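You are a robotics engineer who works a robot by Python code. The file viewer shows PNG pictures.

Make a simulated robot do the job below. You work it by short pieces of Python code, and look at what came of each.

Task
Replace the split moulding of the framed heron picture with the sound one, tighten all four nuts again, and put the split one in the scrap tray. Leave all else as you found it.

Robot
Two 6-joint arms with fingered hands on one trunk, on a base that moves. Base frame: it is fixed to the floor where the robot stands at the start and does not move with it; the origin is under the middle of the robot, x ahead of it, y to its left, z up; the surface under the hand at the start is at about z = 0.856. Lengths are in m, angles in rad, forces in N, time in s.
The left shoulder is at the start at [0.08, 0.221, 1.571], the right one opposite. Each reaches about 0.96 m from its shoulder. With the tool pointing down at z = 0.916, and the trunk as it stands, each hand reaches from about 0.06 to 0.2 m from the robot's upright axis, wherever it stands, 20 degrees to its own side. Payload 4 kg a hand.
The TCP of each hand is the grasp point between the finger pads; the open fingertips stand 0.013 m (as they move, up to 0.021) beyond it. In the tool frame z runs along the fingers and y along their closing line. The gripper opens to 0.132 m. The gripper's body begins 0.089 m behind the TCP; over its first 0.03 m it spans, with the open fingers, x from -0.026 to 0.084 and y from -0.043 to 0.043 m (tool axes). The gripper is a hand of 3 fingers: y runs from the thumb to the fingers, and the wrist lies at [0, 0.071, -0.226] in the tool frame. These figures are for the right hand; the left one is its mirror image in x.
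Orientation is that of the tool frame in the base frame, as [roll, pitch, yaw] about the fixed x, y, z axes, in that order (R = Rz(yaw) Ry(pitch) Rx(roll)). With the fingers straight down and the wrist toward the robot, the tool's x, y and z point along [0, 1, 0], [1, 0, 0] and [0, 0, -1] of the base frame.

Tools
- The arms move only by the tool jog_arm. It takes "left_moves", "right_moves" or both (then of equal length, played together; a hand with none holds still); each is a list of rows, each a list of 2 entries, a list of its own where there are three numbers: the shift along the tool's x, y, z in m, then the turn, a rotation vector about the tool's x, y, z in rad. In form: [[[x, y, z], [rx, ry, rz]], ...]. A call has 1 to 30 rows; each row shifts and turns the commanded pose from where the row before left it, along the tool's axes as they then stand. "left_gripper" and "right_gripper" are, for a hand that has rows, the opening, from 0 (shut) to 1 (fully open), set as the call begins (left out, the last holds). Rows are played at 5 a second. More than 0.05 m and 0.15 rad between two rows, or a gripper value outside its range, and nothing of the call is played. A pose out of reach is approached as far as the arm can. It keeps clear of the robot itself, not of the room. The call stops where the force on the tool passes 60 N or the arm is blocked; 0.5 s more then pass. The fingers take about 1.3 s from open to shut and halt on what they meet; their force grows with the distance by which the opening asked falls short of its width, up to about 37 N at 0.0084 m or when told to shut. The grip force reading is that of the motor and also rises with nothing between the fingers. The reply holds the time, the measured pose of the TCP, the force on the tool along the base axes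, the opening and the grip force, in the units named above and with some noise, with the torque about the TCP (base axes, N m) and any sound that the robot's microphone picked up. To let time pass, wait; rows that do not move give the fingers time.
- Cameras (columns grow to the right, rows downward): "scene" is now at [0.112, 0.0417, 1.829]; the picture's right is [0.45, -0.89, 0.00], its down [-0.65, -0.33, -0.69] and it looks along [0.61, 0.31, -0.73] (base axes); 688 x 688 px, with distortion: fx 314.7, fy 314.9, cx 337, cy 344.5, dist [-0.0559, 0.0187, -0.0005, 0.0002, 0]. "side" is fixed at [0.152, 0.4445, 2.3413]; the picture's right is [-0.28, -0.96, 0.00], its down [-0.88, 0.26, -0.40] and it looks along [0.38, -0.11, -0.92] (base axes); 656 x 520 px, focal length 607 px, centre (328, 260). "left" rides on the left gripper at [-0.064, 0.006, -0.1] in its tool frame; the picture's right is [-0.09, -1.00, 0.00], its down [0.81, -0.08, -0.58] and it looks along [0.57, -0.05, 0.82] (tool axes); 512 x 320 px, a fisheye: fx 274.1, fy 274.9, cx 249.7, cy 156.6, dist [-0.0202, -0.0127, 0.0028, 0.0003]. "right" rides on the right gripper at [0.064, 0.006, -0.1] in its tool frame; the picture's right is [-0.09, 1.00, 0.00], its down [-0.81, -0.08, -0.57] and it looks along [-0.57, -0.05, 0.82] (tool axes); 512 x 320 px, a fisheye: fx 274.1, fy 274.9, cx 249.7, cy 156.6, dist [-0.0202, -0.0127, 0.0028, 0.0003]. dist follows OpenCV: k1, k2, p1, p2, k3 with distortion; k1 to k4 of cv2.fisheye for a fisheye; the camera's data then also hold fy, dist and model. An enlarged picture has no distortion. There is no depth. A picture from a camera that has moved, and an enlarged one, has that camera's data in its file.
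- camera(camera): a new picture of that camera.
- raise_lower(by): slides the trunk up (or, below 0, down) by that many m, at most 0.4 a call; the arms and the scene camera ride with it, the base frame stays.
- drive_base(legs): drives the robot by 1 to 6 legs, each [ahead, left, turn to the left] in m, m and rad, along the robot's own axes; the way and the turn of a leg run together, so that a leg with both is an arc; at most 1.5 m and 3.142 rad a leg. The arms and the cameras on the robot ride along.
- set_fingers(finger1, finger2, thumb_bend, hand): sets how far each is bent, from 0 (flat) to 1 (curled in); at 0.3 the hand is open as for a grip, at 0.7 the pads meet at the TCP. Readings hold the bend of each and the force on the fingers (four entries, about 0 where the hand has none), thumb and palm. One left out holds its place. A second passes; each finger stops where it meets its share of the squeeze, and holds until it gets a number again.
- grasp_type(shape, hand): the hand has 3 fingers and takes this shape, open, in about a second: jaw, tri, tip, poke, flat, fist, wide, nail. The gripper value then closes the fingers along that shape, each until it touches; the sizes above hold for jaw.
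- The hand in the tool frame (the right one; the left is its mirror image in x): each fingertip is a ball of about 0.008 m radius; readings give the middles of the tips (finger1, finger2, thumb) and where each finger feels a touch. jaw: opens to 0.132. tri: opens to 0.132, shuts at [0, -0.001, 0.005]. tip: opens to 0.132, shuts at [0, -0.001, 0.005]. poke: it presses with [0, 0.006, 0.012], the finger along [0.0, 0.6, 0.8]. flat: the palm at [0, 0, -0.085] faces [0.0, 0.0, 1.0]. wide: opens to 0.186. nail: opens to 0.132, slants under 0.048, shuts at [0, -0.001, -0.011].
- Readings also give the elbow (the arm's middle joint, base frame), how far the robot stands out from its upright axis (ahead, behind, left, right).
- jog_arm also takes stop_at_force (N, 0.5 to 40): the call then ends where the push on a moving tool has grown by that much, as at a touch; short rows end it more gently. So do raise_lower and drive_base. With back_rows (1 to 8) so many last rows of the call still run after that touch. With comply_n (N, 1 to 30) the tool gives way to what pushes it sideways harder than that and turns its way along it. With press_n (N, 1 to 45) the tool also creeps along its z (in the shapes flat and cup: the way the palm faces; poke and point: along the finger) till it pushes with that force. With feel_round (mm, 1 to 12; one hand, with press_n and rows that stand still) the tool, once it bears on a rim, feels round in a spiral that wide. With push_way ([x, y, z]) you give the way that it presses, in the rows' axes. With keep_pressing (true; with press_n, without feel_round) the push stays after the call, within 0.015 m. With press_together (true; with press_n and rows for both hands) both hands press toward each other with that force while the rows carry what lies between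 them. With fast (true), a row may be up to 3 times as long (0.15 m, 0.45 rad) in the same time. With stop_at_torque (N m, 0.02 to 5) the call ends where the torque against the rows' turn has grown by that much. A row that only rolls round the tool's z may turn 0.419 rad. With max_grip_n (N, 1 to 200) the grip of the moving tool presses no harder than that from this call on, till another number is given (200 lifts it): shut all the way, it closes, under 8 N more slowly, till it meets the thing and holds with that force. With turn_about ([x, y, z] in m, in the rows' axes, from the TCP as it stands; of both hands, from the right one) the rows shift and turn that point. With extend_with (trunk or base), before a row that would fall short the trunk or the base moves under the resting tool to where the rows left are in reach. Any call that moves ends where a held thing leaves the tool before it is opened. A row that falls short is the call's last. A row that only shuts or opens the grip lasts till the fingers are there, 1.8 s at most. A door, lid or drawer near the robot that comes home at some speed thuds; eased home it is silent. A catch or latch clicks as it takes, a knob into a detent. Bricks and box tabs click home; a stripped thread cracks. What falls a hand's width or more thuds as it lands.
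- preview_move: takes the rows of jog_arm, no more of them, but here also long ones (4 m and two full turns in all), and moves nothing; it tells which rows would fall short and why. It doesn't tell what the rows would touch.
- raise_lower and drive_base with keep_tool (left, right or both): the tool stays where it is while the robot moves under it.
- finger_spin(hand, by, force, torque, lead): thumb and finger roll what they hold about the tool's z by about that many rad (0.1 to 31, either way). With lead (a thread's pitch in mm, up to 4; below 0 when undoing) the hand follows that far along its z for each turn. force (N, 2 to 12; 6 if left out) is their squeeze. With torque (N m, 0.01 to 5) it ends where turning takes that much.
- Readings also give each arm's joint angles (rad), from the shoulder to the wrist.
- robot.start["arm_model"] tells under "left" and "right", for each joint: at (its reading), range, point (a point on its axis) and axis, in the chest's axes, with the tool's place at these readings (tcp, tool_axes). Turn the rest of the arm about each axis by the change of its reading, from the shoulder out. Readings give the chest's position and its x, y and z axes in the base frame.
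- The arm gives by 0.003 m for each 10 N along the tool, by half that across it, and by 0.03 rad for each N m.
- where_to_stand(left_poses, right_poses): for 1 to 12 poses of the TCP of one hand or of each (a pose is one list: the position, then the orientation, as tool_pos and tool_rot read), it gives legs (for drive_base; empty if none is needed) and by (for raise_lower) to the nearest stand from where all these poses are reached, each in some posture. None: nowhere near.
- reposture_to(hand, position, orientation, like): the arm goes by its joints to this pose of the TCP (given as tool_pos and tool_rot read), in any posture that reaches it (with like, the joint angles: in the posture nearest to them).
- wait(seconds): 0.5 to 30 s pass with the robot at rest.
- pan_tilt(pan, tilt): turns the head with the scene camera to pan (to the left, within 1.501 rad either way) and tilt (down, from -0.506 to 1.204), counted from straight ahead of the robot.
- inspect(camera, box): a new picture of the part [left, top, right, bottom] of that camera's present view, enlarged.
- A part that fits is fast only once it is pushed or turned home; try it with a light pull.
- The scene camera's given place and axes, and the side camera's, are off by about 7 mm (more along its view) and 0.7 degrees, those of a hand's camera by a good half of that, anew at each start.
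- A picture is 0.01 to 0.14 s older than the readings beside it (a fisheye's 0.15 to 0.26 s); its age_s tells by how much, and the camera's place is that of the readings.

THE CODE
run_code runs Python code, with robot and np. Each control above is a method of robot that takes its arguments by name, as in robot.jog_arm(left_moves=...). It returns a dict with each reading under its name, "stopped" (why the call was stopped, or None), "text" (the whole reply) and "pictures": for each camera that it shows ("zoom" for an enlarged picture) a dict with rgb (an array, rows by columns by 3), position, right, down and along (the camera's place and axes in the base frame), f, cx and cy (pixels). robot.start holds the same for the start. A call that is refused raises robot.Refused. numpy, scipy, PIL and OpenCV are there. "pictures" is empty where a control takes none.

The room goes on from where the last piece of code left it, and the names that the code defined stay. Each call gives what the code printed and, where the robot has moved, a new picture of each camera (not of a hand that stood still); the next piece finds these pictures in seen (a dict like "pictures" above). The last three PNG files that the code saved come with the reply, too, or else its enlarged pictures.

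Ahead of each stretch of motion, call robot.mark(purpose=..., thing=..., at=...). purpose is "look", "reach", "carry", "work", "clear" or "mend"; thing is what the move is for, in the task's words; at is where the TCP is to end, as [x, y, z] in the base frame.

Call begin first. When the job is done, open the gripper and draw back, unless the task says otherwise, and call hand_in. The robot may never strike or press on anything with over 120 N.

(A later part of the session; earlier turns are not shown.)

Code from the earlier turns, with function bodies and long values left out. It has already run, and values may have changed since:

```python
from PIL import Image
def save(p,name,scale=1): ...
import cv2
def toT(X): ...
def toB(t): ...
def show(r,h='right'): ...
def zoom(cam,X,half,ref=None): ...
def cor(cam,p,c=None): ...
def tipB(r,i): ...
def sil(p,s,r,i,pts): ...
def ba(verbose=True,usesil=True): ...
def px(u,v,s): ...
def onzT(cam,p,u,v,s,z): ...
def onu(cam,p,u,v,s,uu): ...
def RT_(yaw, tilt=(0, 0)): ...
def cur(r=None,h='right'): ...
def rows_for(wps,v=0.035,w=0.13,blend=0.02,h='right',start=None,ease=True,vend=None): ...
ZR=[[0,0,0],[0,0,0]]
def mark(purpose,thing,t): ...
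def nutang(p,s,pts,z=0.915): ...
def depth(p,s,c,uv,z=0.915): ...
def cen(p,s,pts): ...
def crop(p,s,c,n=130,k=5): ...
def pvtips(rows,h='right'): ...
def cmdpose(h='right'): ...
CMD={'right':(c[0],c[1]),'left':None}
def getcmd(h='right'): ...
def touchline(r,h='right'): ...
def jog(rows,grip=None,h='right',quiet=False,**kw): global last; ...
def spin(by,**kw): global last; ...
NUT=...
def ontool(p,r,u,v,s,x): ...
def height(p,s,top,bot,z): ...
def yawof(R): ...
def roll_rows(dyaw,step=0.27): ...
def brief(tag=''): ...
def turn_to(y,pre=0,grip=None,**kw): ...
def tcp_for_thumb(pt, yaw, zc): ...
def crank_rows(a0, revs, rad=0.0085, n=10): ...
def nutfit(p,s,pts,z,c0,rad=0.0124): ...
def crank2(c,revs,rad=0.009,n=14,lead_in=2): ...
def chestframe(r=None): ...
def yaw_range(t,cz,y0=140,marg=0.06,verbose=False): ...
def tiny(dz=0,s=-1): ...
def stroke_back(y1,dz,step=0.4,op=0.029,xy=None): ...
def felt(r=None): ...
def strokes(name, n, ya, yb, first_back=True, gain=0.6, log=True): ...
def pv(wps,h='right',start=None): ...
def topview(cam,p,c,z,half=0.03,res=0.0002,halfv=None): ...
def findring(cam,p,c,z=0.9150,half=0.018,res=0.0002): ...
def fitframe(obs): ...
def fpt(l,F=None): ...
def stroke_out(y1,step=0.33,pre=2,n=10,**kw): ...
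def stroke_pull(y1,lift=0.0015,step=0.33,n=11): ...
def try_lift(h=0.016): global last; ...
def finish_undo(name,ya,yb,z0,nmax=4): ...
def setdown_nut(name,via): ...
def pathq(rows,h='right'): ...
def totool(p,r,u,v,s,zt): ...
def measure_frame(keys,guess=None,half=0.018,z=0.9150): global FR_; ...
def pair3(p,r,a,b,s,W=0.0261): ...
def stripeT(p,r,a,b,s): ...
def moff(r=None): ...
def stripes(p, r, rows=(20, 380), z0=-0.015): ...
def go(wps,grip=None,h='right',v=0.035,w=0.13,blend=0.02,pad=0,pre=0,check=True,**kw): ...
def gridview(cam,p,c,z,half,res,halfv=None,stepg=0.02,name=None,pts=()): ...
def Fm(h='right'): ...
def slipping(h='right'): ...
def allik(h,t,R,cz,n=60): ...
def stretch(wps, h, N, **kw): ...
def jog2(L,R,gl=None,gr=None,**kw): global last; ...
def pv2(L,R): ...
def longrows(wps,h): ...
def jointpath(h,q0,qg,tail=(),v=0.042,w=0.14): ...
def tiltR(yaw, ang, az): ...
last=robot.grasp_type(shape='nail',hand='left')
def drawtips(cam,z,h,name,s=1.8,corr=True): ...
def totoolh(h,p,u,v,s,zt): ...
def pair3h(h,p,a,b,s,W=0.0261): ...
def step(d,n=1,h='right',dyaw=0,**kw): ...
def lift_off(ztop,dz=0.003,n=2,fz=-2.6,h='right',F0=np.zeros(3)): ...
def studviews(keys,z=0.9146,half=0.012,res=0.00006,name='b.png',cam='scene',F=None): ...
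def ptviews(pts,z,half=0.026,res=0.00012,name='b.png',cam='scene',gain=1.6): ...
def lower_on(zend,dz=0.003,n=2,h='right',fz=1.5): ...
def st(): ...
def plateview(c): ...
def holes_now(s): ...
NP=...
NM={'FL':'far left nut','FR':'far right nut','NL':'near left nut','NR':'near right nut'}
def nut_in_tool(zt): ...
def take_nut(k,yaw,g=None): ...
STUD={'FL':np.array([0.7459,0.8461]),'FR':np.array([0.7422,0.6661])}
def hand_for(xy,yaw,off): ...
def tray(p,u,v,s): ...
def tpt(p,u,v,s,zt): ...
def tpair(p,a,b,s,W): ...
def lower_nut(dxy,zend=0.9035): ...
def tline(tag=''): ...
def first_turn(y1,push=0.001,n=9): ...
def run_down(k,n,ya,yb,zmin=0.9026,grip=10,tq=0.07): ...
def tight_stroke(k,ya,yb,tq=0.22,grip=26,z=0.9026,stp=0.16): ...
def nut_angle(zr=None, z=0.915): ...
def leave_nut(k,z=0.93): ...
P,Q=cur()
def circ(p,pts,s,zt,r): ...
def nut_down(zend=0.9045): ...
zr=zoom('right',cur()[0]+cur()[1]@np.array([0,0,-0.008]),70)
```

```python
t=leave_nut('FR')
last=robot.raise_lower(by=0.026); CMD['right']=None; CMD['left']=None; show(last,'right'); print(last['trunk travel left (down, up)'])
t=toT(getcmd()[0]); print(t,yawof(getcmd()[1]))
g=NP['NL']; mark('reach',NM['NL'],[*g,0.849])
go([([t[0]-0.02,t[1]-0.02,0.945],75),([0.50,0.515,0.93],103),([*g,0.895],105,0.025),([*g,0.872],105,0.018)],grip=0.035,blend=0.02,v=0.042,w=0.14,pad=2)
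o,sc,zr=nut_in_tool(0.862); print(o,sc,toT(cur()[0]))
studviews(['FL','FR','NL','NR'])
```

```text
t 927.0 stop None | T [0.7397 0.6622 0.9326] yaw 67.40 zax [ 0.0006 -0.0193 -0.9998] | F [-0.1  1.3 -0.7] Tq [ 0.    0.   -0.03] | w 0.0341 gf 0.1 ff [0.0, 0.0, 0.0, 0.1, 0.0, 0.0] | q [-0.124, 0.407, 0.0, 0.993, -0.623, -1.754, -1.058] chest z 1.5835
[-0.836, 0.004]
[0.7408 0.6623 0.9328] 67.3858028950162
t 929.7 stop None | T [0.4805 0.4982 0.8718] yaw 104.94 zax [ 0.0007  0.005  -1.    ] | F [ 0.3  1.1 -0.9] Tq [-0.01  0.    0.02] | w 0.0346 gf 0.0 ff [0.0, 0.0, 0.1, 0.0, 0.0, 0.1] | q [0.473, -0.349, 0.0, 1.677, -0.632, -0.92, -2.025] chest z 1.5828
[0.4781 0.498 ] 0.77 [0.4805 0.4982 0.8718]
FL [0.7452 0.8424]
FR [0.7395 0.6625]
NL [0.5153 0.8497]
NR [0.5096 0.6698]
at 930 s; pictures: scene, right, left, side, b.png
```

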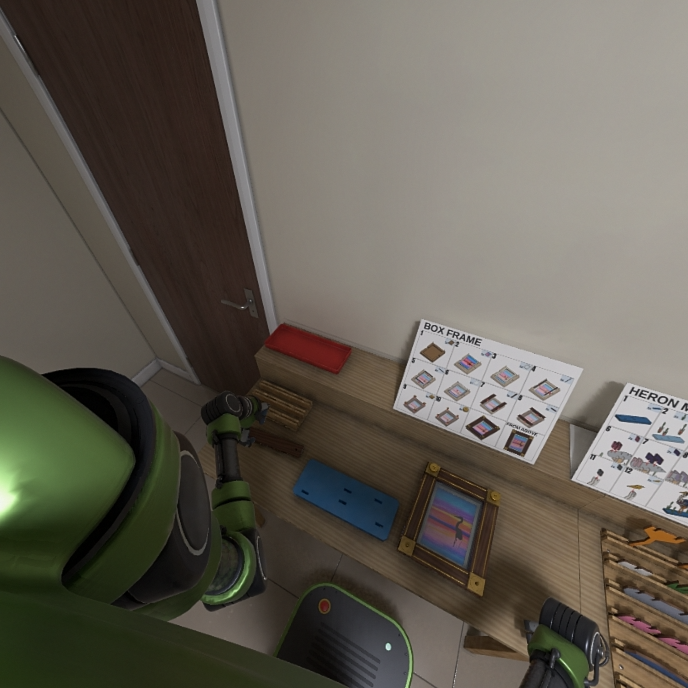

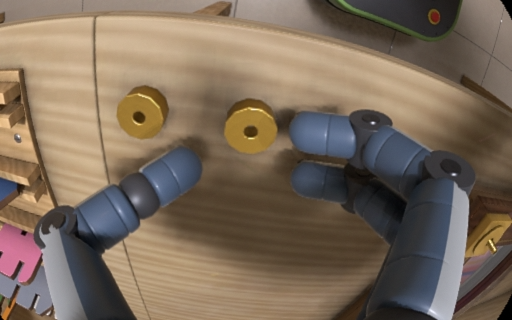

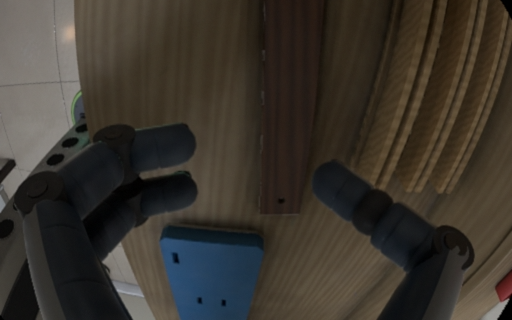

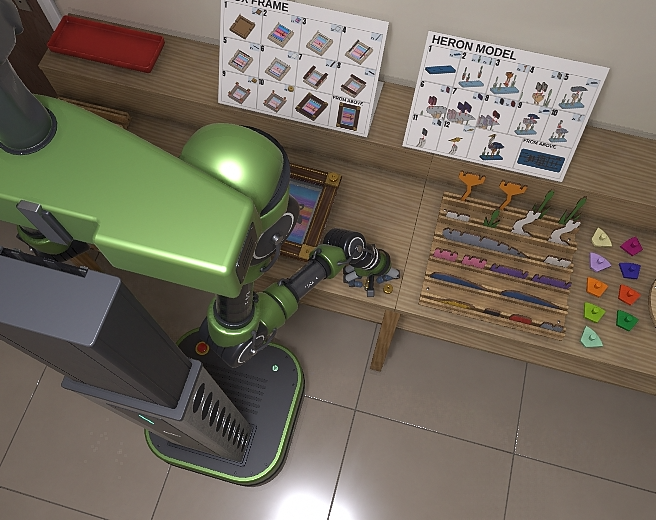

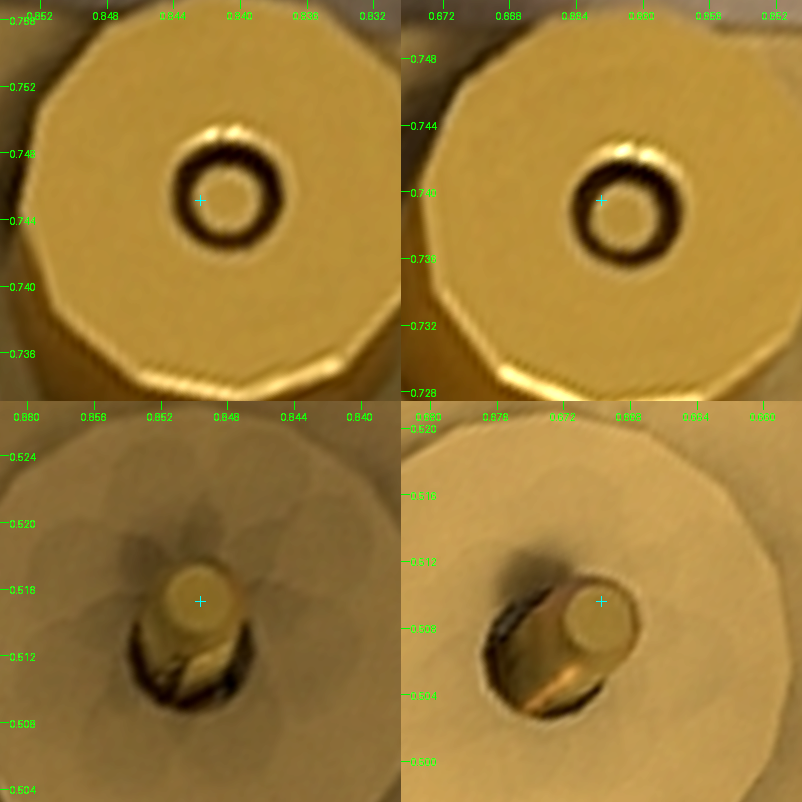

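```python
FR_,e=fitframe({'FL':np.array([0.7452,0.8408]),'FR':np.array([0.7386,0.6611]),'NL':np.array([0.5154,0.8498]),'NR':np.array([0.5086,0.6699])}); print(FR_,e)
g=np.array([0.4797,0.4982])
rows=rows_for([([*g,0.852],112,0.008)],start=getcmd()); print(pathq(rows).round(3)); print(robot.preview_move(right_moves=rows)['text'][:100])
take_nut('NL',112,g)
STUD['NL']=np.array([0.5154,0.8498])
c=hand_for(STUD['NL'],200,(0,-0.0008)); print(c)
mark('carry',NM['NL'],[*c,0.904])
t=toT(getcmd()[0])
go([([t[0]+0.003,t[1]+0.003,0.895],None,0.022),([0.515,0.58,0.945],120),([c[0],c[1]-0.012,0.95],197),([*c,0.944],200,0.01)],blend=0.025,v=0.04,w=0.14,pad=2)
P,Q=cur(); zr=zoom('right',P+Q@np.array([0,0,0.005]),60); save(zr,'a.png',2)
```

```text
[ 0.627   0.7554 -0.0381] 0.00016576631158626842
[[ 0.455 -0.343  1.66  -0.644 -0.911 -2.016  0.     0.809]
 [ 0.464 -0.342  1.638 -0.636 -0.866 -2.05   0.     0.81 ]
 [ 0.474 -0.341  1.616 -0.626 -0.821 -2.087  0.     0.811]
 [ 0.479 -0.34   1.605 -0.621 -0.798 -2.105  0.     0.812]]
every row is in reach
right fingertips at the last pose, as now bent (base frame): [[0.661, 0.203, 0
t 931.2 stop None | T [0.4788 0.4983 0.8489] yaw 111.87 zax [-0.0005 -0.0041 -1.    ] | F [-0.3  0.4  0. ] Tq [-0.02 -0.01  0.  ] | w 0.0346 gf 0.1 ff [0.0, 0.0, 0.1, 0.0, 0.0, 0.0] | q [0.492, -0.344, 0.0, 1.597, -0.625, -0.78, -2.105] chest z 1.5828
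t 932.9 stop None | T [0.4786 0.4985 0.8491] yaw 111.87 zax [-0.0013 -0.0022 -1.    ] | F [-0.4  0.5  0. ] Tq [0.02 0.01 0.01] | w 0.0172 gf 6.2 ff [2.1, 3.5, 0.0, 0.0, 5.0, 0.0] | q [0.492, -0.344, 0.0, 1.599, -0.625, -0.78, -2.105] chest z 1.5828
   tips [[0.013, 0.015, -0.0115], [-0.012, 0.017, -0.0104], [-0.0009, -0.0169, -0.0127]] touch [[0.0058, 0.0126, -0.0086], [-0.0076, 0.0127, -0.0099], [-0.0001, -0.0106, -0.012]]
felt (array([0.4793, 0.4983]), array([-0.0006, -0.0004]))
[0.5146 0.8495]
Traceback (most recent call last):
  File "code179", line 9, in <module>
    go([([t[0]+0.003,t[1]+0.003,0.895],None,0.022),([0.515,0.58,0.945],120),([c[0],c[1]-0.012,0.95],197),([*c,0.944],200,0.01)],blend=0.025,v=0.04,w=0.14,pad=2)
    ~~^^^^^^^^^^^^^^^^^^^^^^^^^^^^^^^^^^^^^^^^^^^^^^^^^^^^^^^^^^^^^^^^^^^^^^^^^^^^^^^^^^^^^^^^^^^^^^^^^^^^^^^^^^^^^^^^^^^^^^^^^^^^^^^^^^^^^^^^^^^^^^^^^^^^^^^^^^
  File "code84", line 7, in go
    if bad[pre+1:].any(): raise RuntimeError('path check\n'+str(Q[bad].round(3)))
                          ^^^^^^^^^^^^^^^^^^^^^^^^^^^^^^^^^^^^^^^^^^^^^^^^^^^^^^^
RuntimeError: path check
[[ 0.408 -0.386  1.791 -0.576 -0.942 -2.156  0.     0.766]]
at 933 s; pictures: scene, right, side
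```

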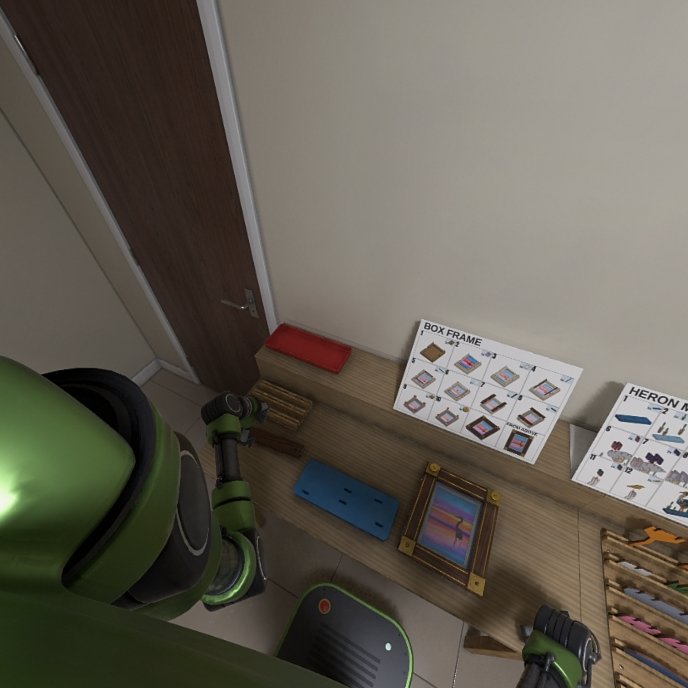

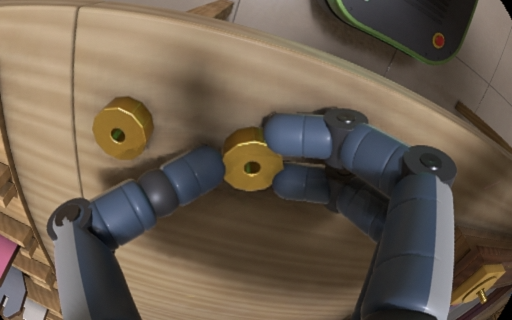

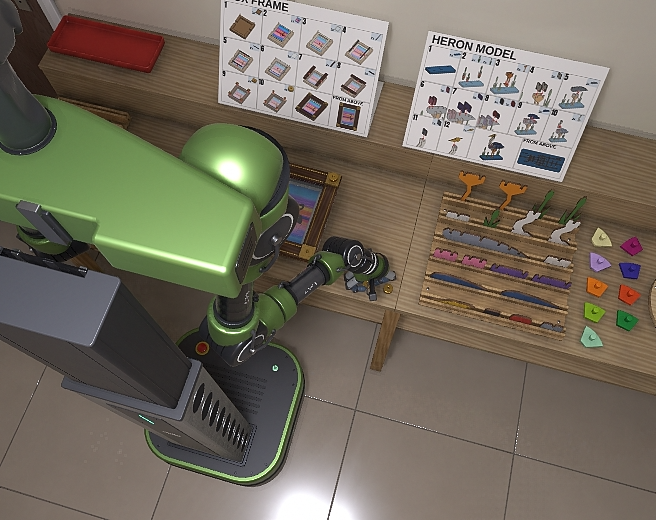

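```python
go([([t[0]+0.012,t[1]+0.006,0.895],108,0.022),([0.545,0.58,0.945],118),([c[0]+0.003,c[1]-0.012,0.95],197),([*c,0.944],200,0.01)],blend=0.025,v=0.04,w=0.14,pad=2)
P,Q=cur(); zr=zoom('right',P+Q@np.array([0,0,0.005]),60); save(zr,'a.png',2)
```

```text
t 936.8 stop None | T [0.5149 0.8497 0.9438] yaw -160.11 zax [-0.0042 -0.0047 -1.    ] | F [-0.  -0.1 -1.3] Tq [-0.02 -0.01 -0.01] | w 0.0162 gf 8.4 ff [2.4, 4.7, 0.0, 0.0, 6.0, 0.0] | q [-0.686, -0.353, 0.0, 1.897, -0.274, -0.897, -2.709] chest z 1.5828
   tips [[0.013, 0.015, -0.0115], [-0.0119, 0.0172, -0.0117], [0.0005, -0.0177, -0.0125]] touch [[0.0051, 0.0109, -0.0076], [-0.0067, 0.0117, -0.0068], [0.0013, -0.0103, -0.0118]]
at 937 s; pictures: scene, right, side, a.png
```

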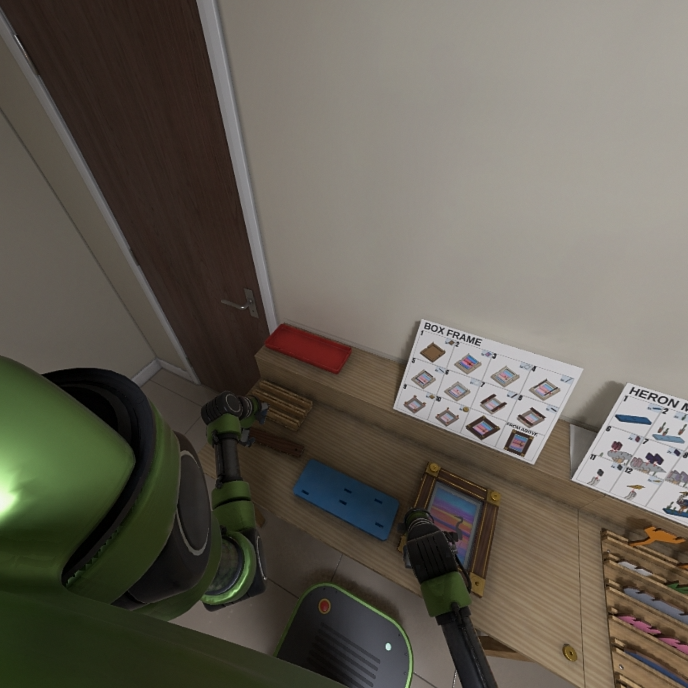

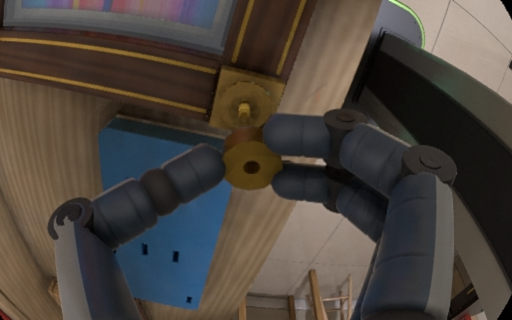

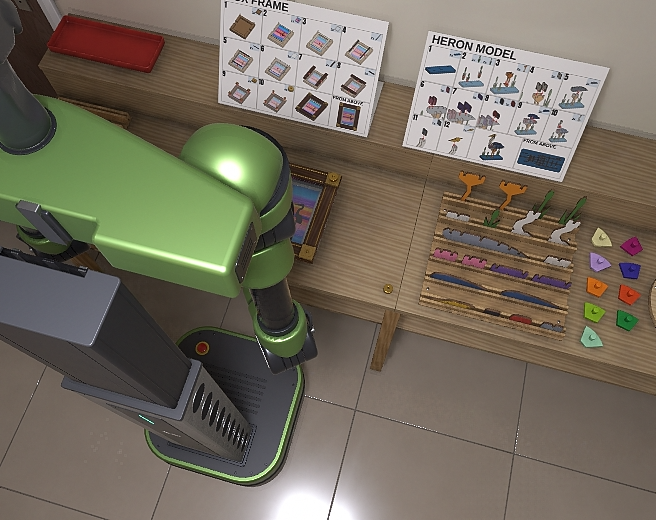

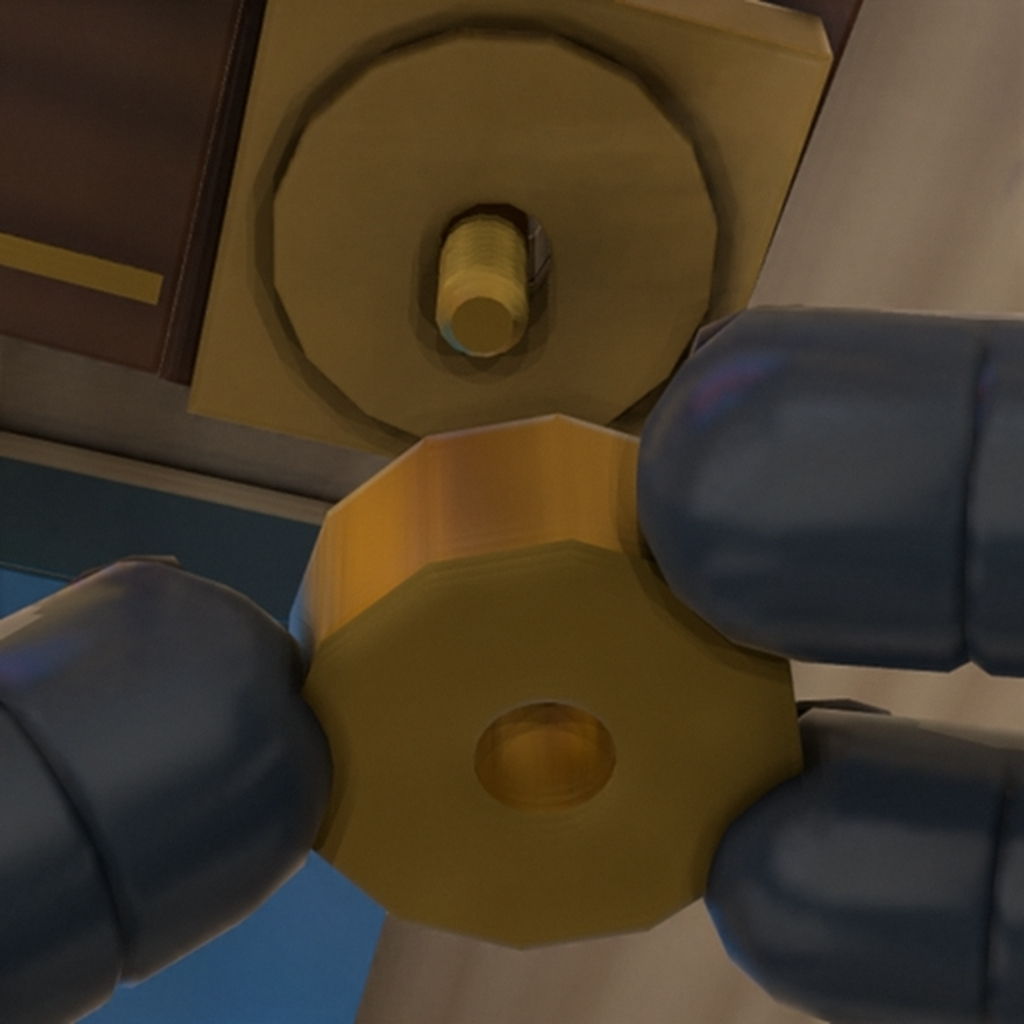

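```python
b=tpair(zr,(274,215),(718,240),2,0.030); print('boss',b)
zs=0.5*(b[2]+0.0021-0.0106)+0.5*(toT(P)[2]-0.9146); print(zs)
print('size',tpair(zr,(303,685),(803,768),2,0.0248),tpair(zr,(573,542),(523,948),2,0.0248))
s_=tpt(zr,484,326,2,zs); print('stud',s_,'top',tpt(zr,545,756,2,-0.0135))
nb,e=circ(zr,[(557,415),(424,438),(330,510),(291,622)],2,-0.0015,0.0124); print(nb,e)
d=s_[:2]-nb; print(d)
zr=lower_nut(d); save(zr,'a.png',1.6)
```

```text
boss [ 0.0018 -0.0015  0.0412]
0.03094448983380065
size [-0.0009  0.0019 -0.0126] [-0.0024  0.0013 -0.013 ]
stud [-0.0004 -0.0024  0.0309] top [-0.0019  0.0012 -0.0135]
[-0.0021  0.0004] 0.0001428916006584527
[ 0.0017 -0.0028]
t 938.4 stop None | T [0.517  0.8491 0.9164] yaw -160.23 zax [-0.0042 -0.0047 -1.    ] | F [-0.8 -0.1 -0.1] Tq [-0.02  0.01  0.03] | w 0.0162 gf 8.0 ff [2.6, 4.7, 0.0, 0.0, 6.0, 0.1] | q [-0.677, -0.335, 0.0, 1.801, -0.284, -0.82, -2.691] chest z 1.5828
   tips [[0.013, 0.015, -0.0115], [-0.0119, 0.0172, -0.0117], [0.0005, -0.0177, -0.0125]] touch [[0.0056, 0.0113, -0.0074], [-0.0064, 0.0115, -0.0066], [0.0005, -0.0099, -0.0118]]
t 940.1 stop stopped in row 6 (right hand): the force on the tool changed by as much as was asked; the commanded pose now lies on the row's line, as far along as the tool got | T [0.5179 0.8483 0.9118] yaw -160.23 zax [-0.0042 -0.0047 -1.    ] | F [-0.7 -0.6  0. ] Tq [-0.01 -0.03  0.  ] | w 0.0148 gf 8.5 ff [2.5, 4.4, 0.0, 0.0, 5.7, 0.0] | q [-0.675, -0.332, 0.0, 1.784, -0.286, -0.803, -2.688] chest z 1.5828
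   tips [[0.0128, 0.0137, -0.0117], [-0.0123, 0.0159, -0.0102], [-0.0004, -0.0161, -0.0115]] touch [[0.0068, 0.0103, -0.0072], [-0.0066, 0.0108, -0.0044], [0.0006, -0.0112, -0.0118]]
   >> ["stopped in row 6 (right hand): the force on the tool changed by as much as was asked; the commanded pose now lies on the row's line, as far along as the tool got"]
[0.5176 0.849  0.911 ] (array([0.5182, 0.8493]), array([-0.0008, -0.0006]))
at 940 s; pictures: scene, right, side, a.png
```

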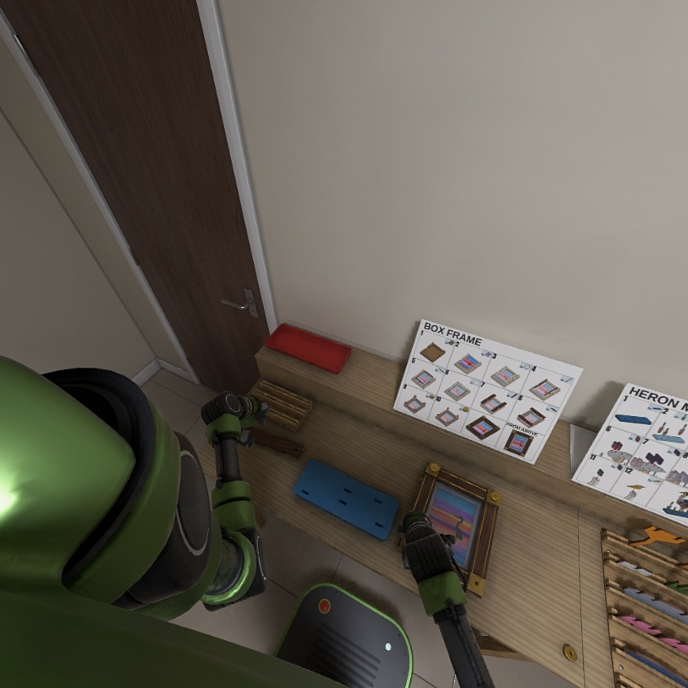

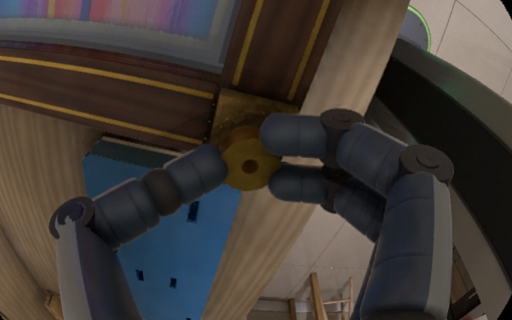

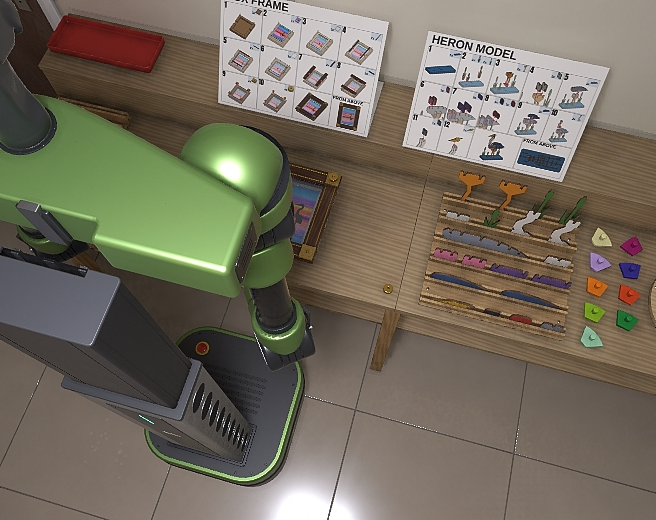

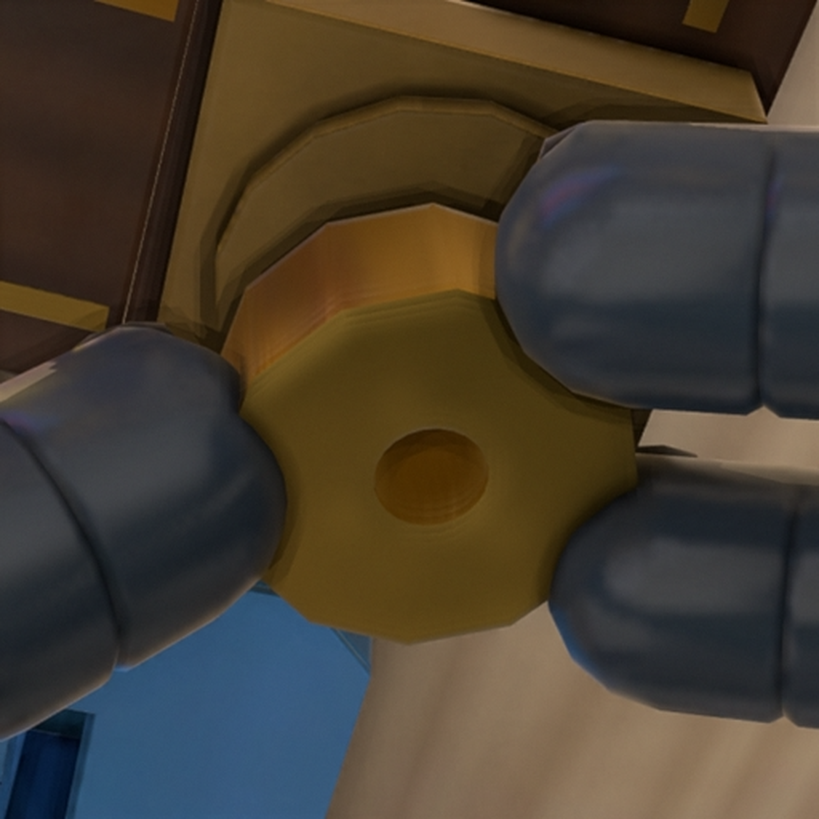

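```python
for zt in (0.006,0.007,0.008): print(zt,circ(zr,[(402,108),(482,111),(318,132),(252,188),(218,258),(545,140)],1.6,zt,0.015))
print('nut bottom',circ(zr,[(433,204),(328,223),(248,285),(222,355)],1.6,-0.0025,0.0124))
print('nut top',circ(zr,[(458,290),(345,310),(243,410),(310,622),(410,643),(515,622),(636,480)],1.6,-0.0145,0.0124),tpt(zr,431,476,1.6,-0.0145))
print(Fm(),cur()[1].T@toB(Fm()))
```

```text
0.006 (array([-0.0014,  0.0007]), np.float64(0.00027568135886466526))
0.007 (array([-0.0019,  0.0006]), np.float64(0.0002402467840317106))
0.008 (array([-0.0023,  0.0005]), np.float64(0.00020387756951088278))
nut bottom (array([-0.0012, -0.0003]), np.float64(0.00010540857924560589))
nut top (array([-0.001 ,  0.0005]), np.float64(0.000978821006970245)) [-0.0006  0.0008 -0.0145]
[-0.6651 -0.6385  0.    ] [0.3758 0.8419 0.0058]
at 940 s; pictures: none, as the robot has not moved
```

```python
R=getcmd()[1]
step(toT(R@np.array([-0.0014,0.0002,-0.0008])),1)
zr=nut_down(); save(zr,'a.png',1.6); print(toT(getcmd()[0]))
```

```text
T [0.5173 0.851  0.9128] Fm [-0.1 -0.2 -0.8] Tq [ 0.02 -0.03  0.  ] w 0.0148 ff [2.5, 4.4, 5.7] touch yz [[0.0103, -0.0073], [0.0106, -0.0035], [-0.0104, -0.0118]] 
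T [0.5169 0.8503 0.9085] Fm [-0.2  0.1 -0.6] Tq [ 0.01  0.02 -0.01] w 0.0148 ff [2.5, 4.4, 5.6] touch yz [[0.0107, -0.0066], [0.0108, -0.0036], [-0.0112, -0.012]] 
T [0.5166 0.849  0.9075] Fm [-0.8 -0.1 -0.3] Tq [ 0.02  0.02 -0.01] w 0.0148 ff [2.9, 4.8, 5.5] touch yz [[0.0098, -0.0053], [0.0101, -0.0039], [-0.0106, -0.0126]] 
T [0.517  0.8495 0.9054] Fm [-0.8 -0.5  0.4] Tq [-0.03  0.02  0.03] w 0.0151 ff [5.1, 5.7, 6.3] touch yz [[0.0096, -0.0048], [0.0108, -0.0055], [-0.0108, -0.0121]] 
T [0.5164 0.8493 0.9041] Fm [0.  0.1 2.1] Tq [-0.02  0.08  0.04] w 0.0151 ff [5.1, 4.7, 6.6] touch yz [[0.0091, -0.0045], [0.0106, -0.0059], [-0.0115, -0.0109]] 
[0.5164 0.8503 0.9045]
at 944 s; pictures: scene, right, side, a.png
```

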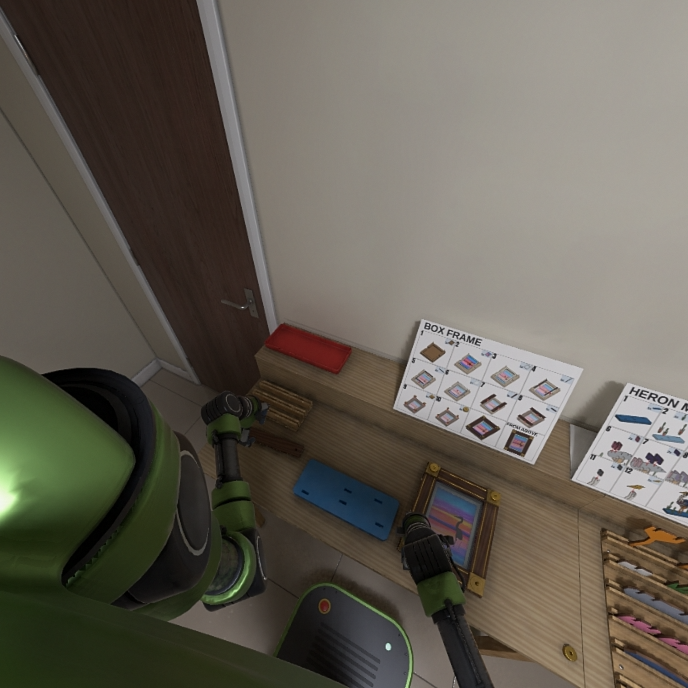

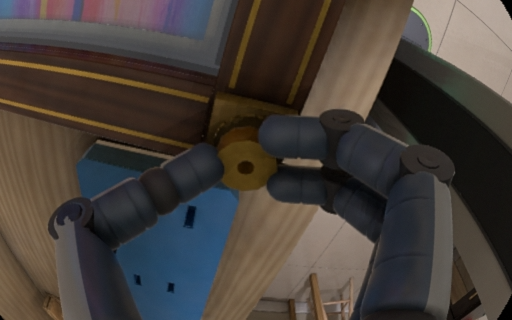

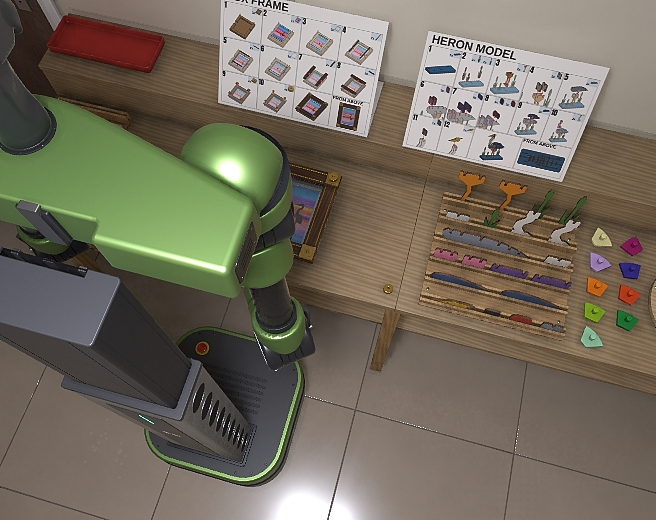

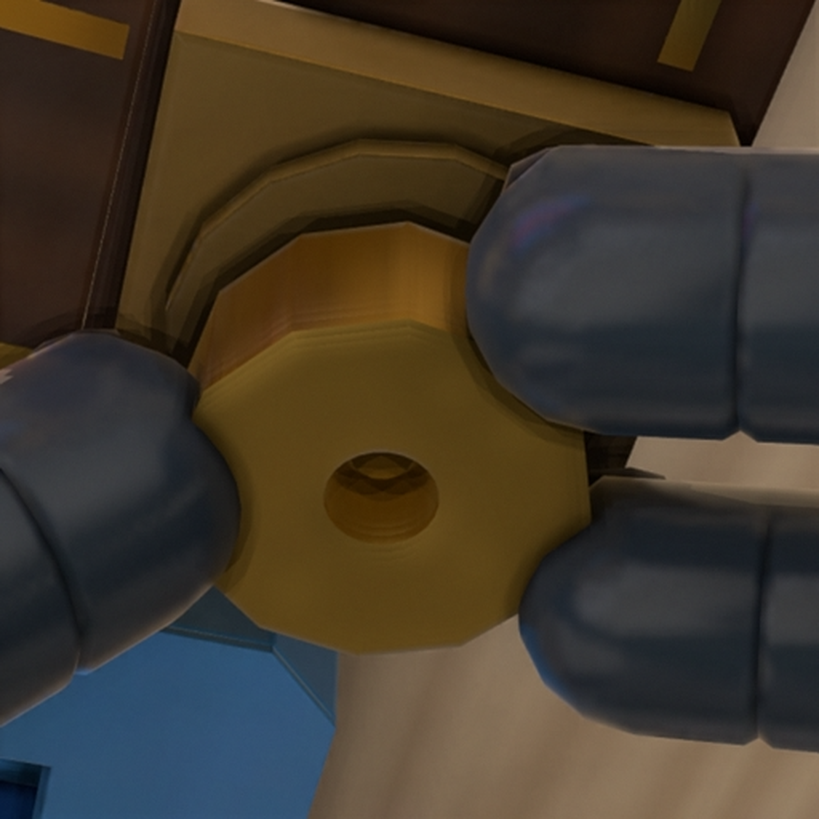

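```python
NUT['NL']=np.array([0.516,0.8497])
mark('work',NM['NL'],[*NUT['NL'],0.9025])
rows=roll_rows(91-200,0.3); print(pathq(rows)[:,6:].round(3).T, robot.preview_move(right_moves=rows)['text'][:60])
first_turn(91,push=0.0004)
done=run_down('NL',6,203,91,tq=0.1)
zr=zoom('right',cur()[0]+cur()[1]@np.array([0,0,-0.008]),60); save(zr,'a.png',1.2)
```

```text
[[0.    0.    0.    0.    0.    0.    0.    0.   ]
 [0.543 0.846 0.807 0.618 0.441 0.281 0.143 0.082]] every row is in reach
right fingertips at the last pose, as 
 t946 z0.9048 yaw91 F-4.1,0.6,4.2 Tz0.04 w0.0154 c0.5151,0.8496 
 t951 z0.9041 yaw91 F-5.4,3.5,-0.1 Tz0.02 w0.0168 c0.5160,0.8472 
 t956 z0.9037 yaw91 F-4.5,5.0,0.1 Tz0.02 w0.0159 c0.5175,0.8465 
 t960 z0.9023 yaw90 F4.4,1.3,-0.3 Tz0.03 w0.0176 c0.5165,0.8461 
 t965 z0.9030 yaw91 F4.7,-2.7,0.3 Tz0.04 w0.0157 c0.5153,0.8463 
 t970 z0.9025 yaw91 F3.3,-2.5,0.1 Tz0.06 w0.0157 c0.5134,0.8466 
 t974 z0.9016 yaw91 F4.0,-1.2,-3.1 Tz0.04 w0.0160 c0.5136,0.8461
at 974 s; pictures: scene, right, side, a.png
```

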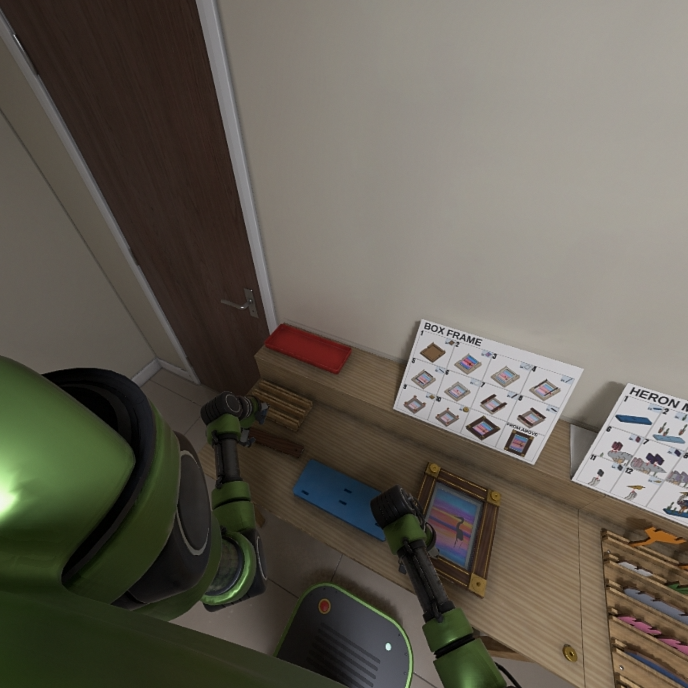

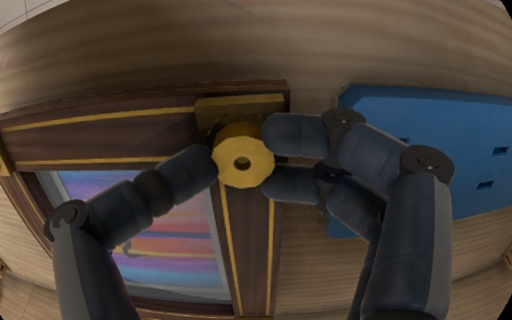

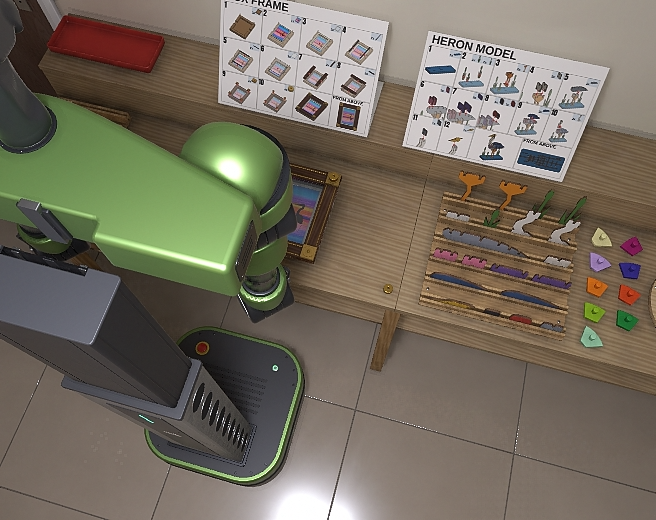

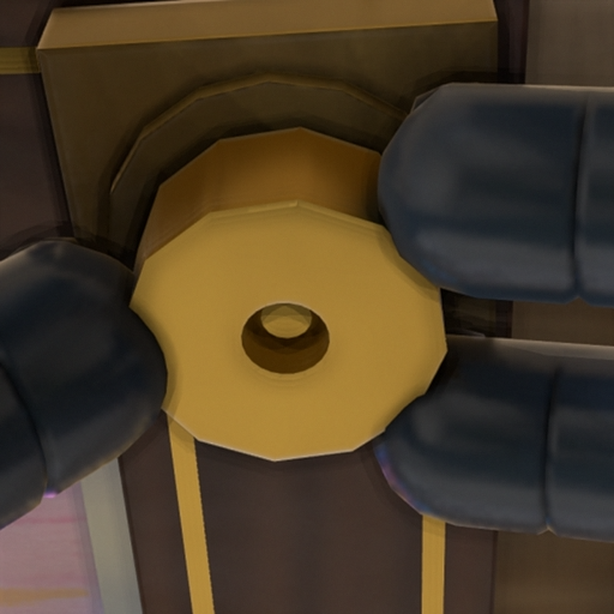

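```python
NUT['NL']=np.array([0.5153,0.8476])
done=run_down('NL',7,203,91,tq=0.1)
zr=zoom('right',cur()[0]+cur()[1]@np.array([0,0,-0.008]),60); save(zr,'a.png',1.2)
```

```text
t980 z0.9018 yaw91 F2.9,-2.0,0.5 Tz0.00 w0.0153 c0.5152,0.8456 
 t984 z0.9023 yaw91 F2.6,-1.8,0.2 Tz0.00 w0.0152 c0.5147,0.8468 
 t988 z0.9009 yaw91 F-4.1,1.9,0.9 Tz0.04 w0.0160 c0.5150,0.8450 
 t994 z0.9012 yaw91 F-0.1,-0.8,-0.4 Tz0.05 w0.0163 c0.5159,0.8457 
 t999 z0.9016 yaw91 F1.5,-1.8,-0.4 Tz0.02 w0.0163 c0.5141,0.8447 
 t1003 z0.9010 yaw91 F-3.0,1.8,0.3 Tz0.04 w0.0167 c0.5142,0.8466 
 t1007 z0.9024 yaw91 F-3.1,0.9,0.3 Tz0.02 w0.0165 c0.5146,0.8458
at 1007 s; pictures: scene, right, side, a.png
```

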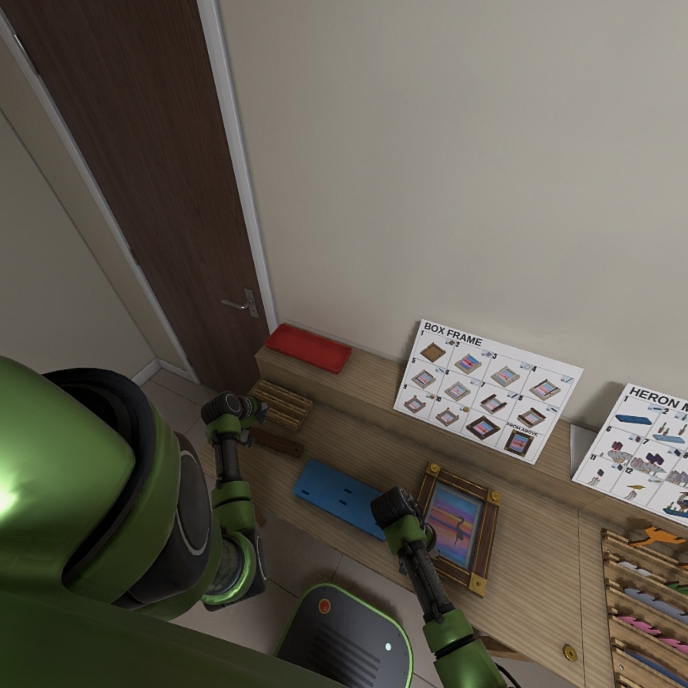

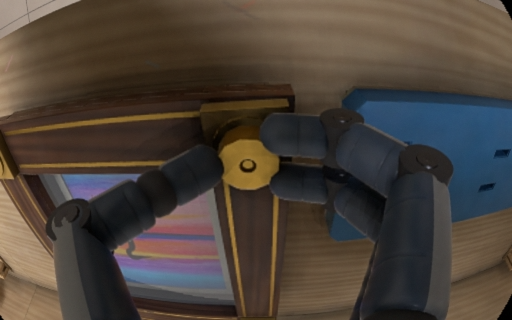

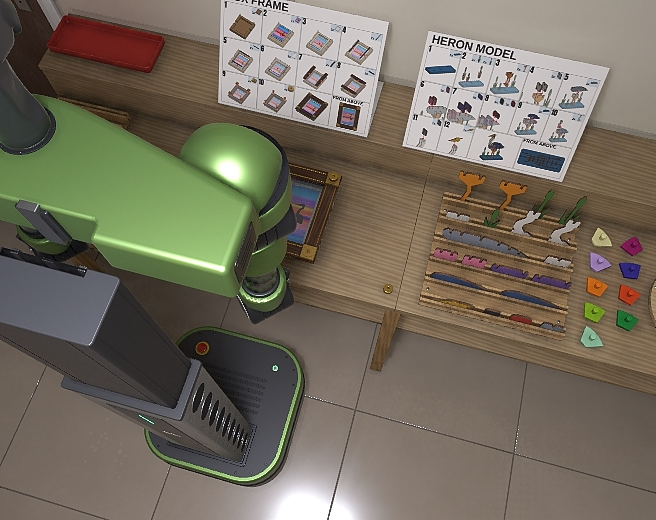

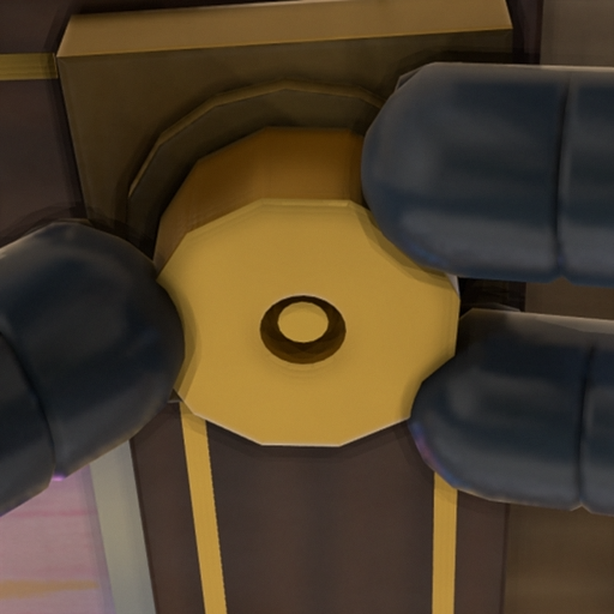

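```python
NUT['NL']=np.array([0.515,0.8468])
for i in range(2):
    ok=tight_stroke('NL',203,91,tq=0.26,z=0.9026,stp=0.15)
    if ok or last['right_ft_torque'][2]>0.25: break
zr=zoom('right',cur()[0]+cur()[1]@np.array([0,0,-0.008]),70); save(zr,'a.png',1.2)
```

```text
grip t1012 z0.9018 yaw203 F2.1,-2.6,0.5 Tz-0.04 w0.0175 c0.5179,0.8472 
turn t1015 z0.9024 yaw91 F-3.0,3.7,0.0 Tz0.04 w0.0156 c0.5154,0.8471 
   ff [10.2, 14.2, 0.0, 0.0, 18.5, 0.0] 26.3
grip t1020 z0.9012 yaw203 F-1.4,-1.4,0.0 Tz0.08 w0.0167 c0.5178,0.8486 
t 1025.7 stop stopped in row 15 (right hand): the torque grew by the amount asked; the commanded pose is now the measured one | T [0.5122 0.8499 0.9063] yaw 92.62 zax [ 0.0021 -0.0235 -0.9997] | F [-7.4  3.2  3.3] Tq [-0.22 -0.06  0.04] | w 0.0091 gf 25.9 ff [10.7, 19.3, 0.0, 0.0, 23.4, 0.1] | q [-0.796, -0.045, 0.0, 1.506, -0.55, -1.939, -0.901] chest z 1.5843
   tips [[0.0124, 0.0025, -0.013], [-0.0126, 0.0145, -0.0097], [-0.0001, -0.0157, -0.0134]] touch [[0.0064, -0.0035, -0.0056], [-0.0082, 0.0097, -0.0038], [-0.0011, -0.0133, -0.0066]]
   >> ['stopped in row 15 (right hand): the torque grew by the amount asked; the commanded pose is now the measured one']
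turn t1026 z0.9063 yaw93 F-7.4,3.2,3.3 Tz0.04 w0.0091 c0.5201,0.8468 stopped in row 15 (right hand): the torque grew by the amount asked; the commanded pose is now the measured one
   ff [10.7, 19.3, 0.0, 0.0, 23.4, 0.1] 25.9
at 1026 s; pictures: scene, right, side, a.png
```

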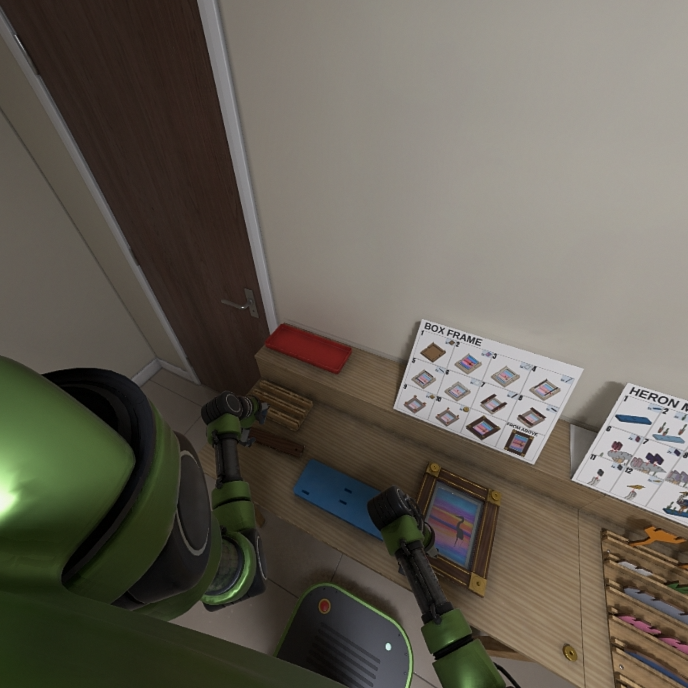

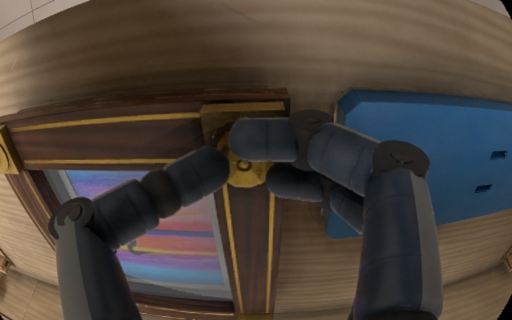

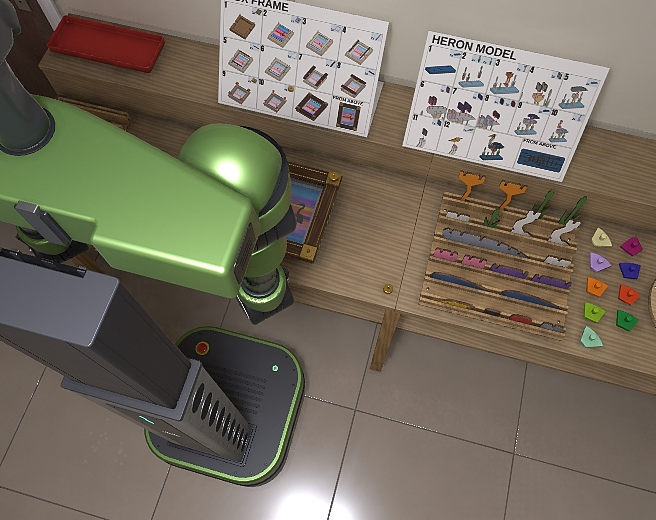

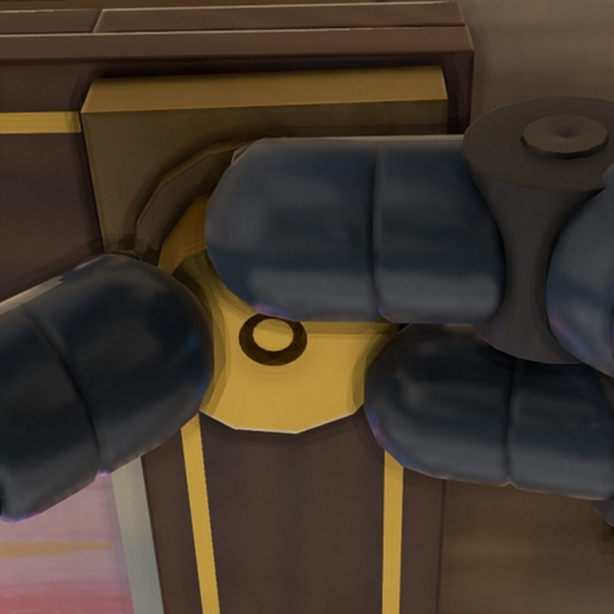

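```python
def check_tight(k,yaw,nmax=7,goal=0.27,z=0.9024,dy=7):
    jog([ZR]*2,0.029,quiet=True)
    go([([*NUT[k],z],yaw)],w=0.15,pad=1)
    ims=[]; zr,c,im=nut_angle(); ims.append(im); print(c)
    jog([ZR]*5,0.0,quiet=True,max_grip_n=26); tline('grip')
    for i in range(nmax):
        jog(roll_rows(-dy,0.07)+[ZR],quiet=True); tline('turn')
        zr,c,im=nut_angle(); ims.append(im)
        if last['right_ft_torque'][2]>goal or last['right_width']<0.0125: break
    ims=[cv2.resize(np.clip(i*1.4,0,255).astype(np.uint8),(320,320)) for i in ims]
    while len(ims)<8: ims.append(np.zeros((320,320,3),np.uint8))
    Image.fromarray(np.vstack([np.hstack(ims[:4]),np.hstack(ims[4:8])])).save('a.png')
NUT['NL']=np.array([0.5162,0.8472])
check_tight('NL',150)
```

```text
t 1030.1 stop None | T [0.5144 0.8488 0.9024] yaw 150.04 zax [-0.0021 -0.0045 -1.    ] | F [-1.   0.3 -1. ] Tq [-0.03  0.01 -0.01] | w 0.029 gf 0.0 ff [0.1, 0.1, 0.0, 0.1, 0.1, 0.0] | q [-0.827, -0.218, 0.0, 1.663, -0.702, -1.333, -1.667] chest z 1.5821
[0.5178 0.8452]
grip t1032 z0.9027 yaw150 F-1.6,-1.0,0.3 Tz-0.08 w0.0163 c0.5175,0.8462 
turn t1033 z0.9040 yaw143 F-4.3,-0.2,1.9 Tz0.10 w0.0155 c0.5170,0.8475 
turn t1034 z0.9044 yaw137 F-4.0,-1.6,6.3 Tz0.24 w0.0152 c0.5166,0.8476 
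turn t1035 z0.9056 yaw130 F-7.1,0.9,6.1 Tz0.33 w0.0148 c0.5161,0.8470
at 1035 s; pictures: scene, right, side, a.png
```

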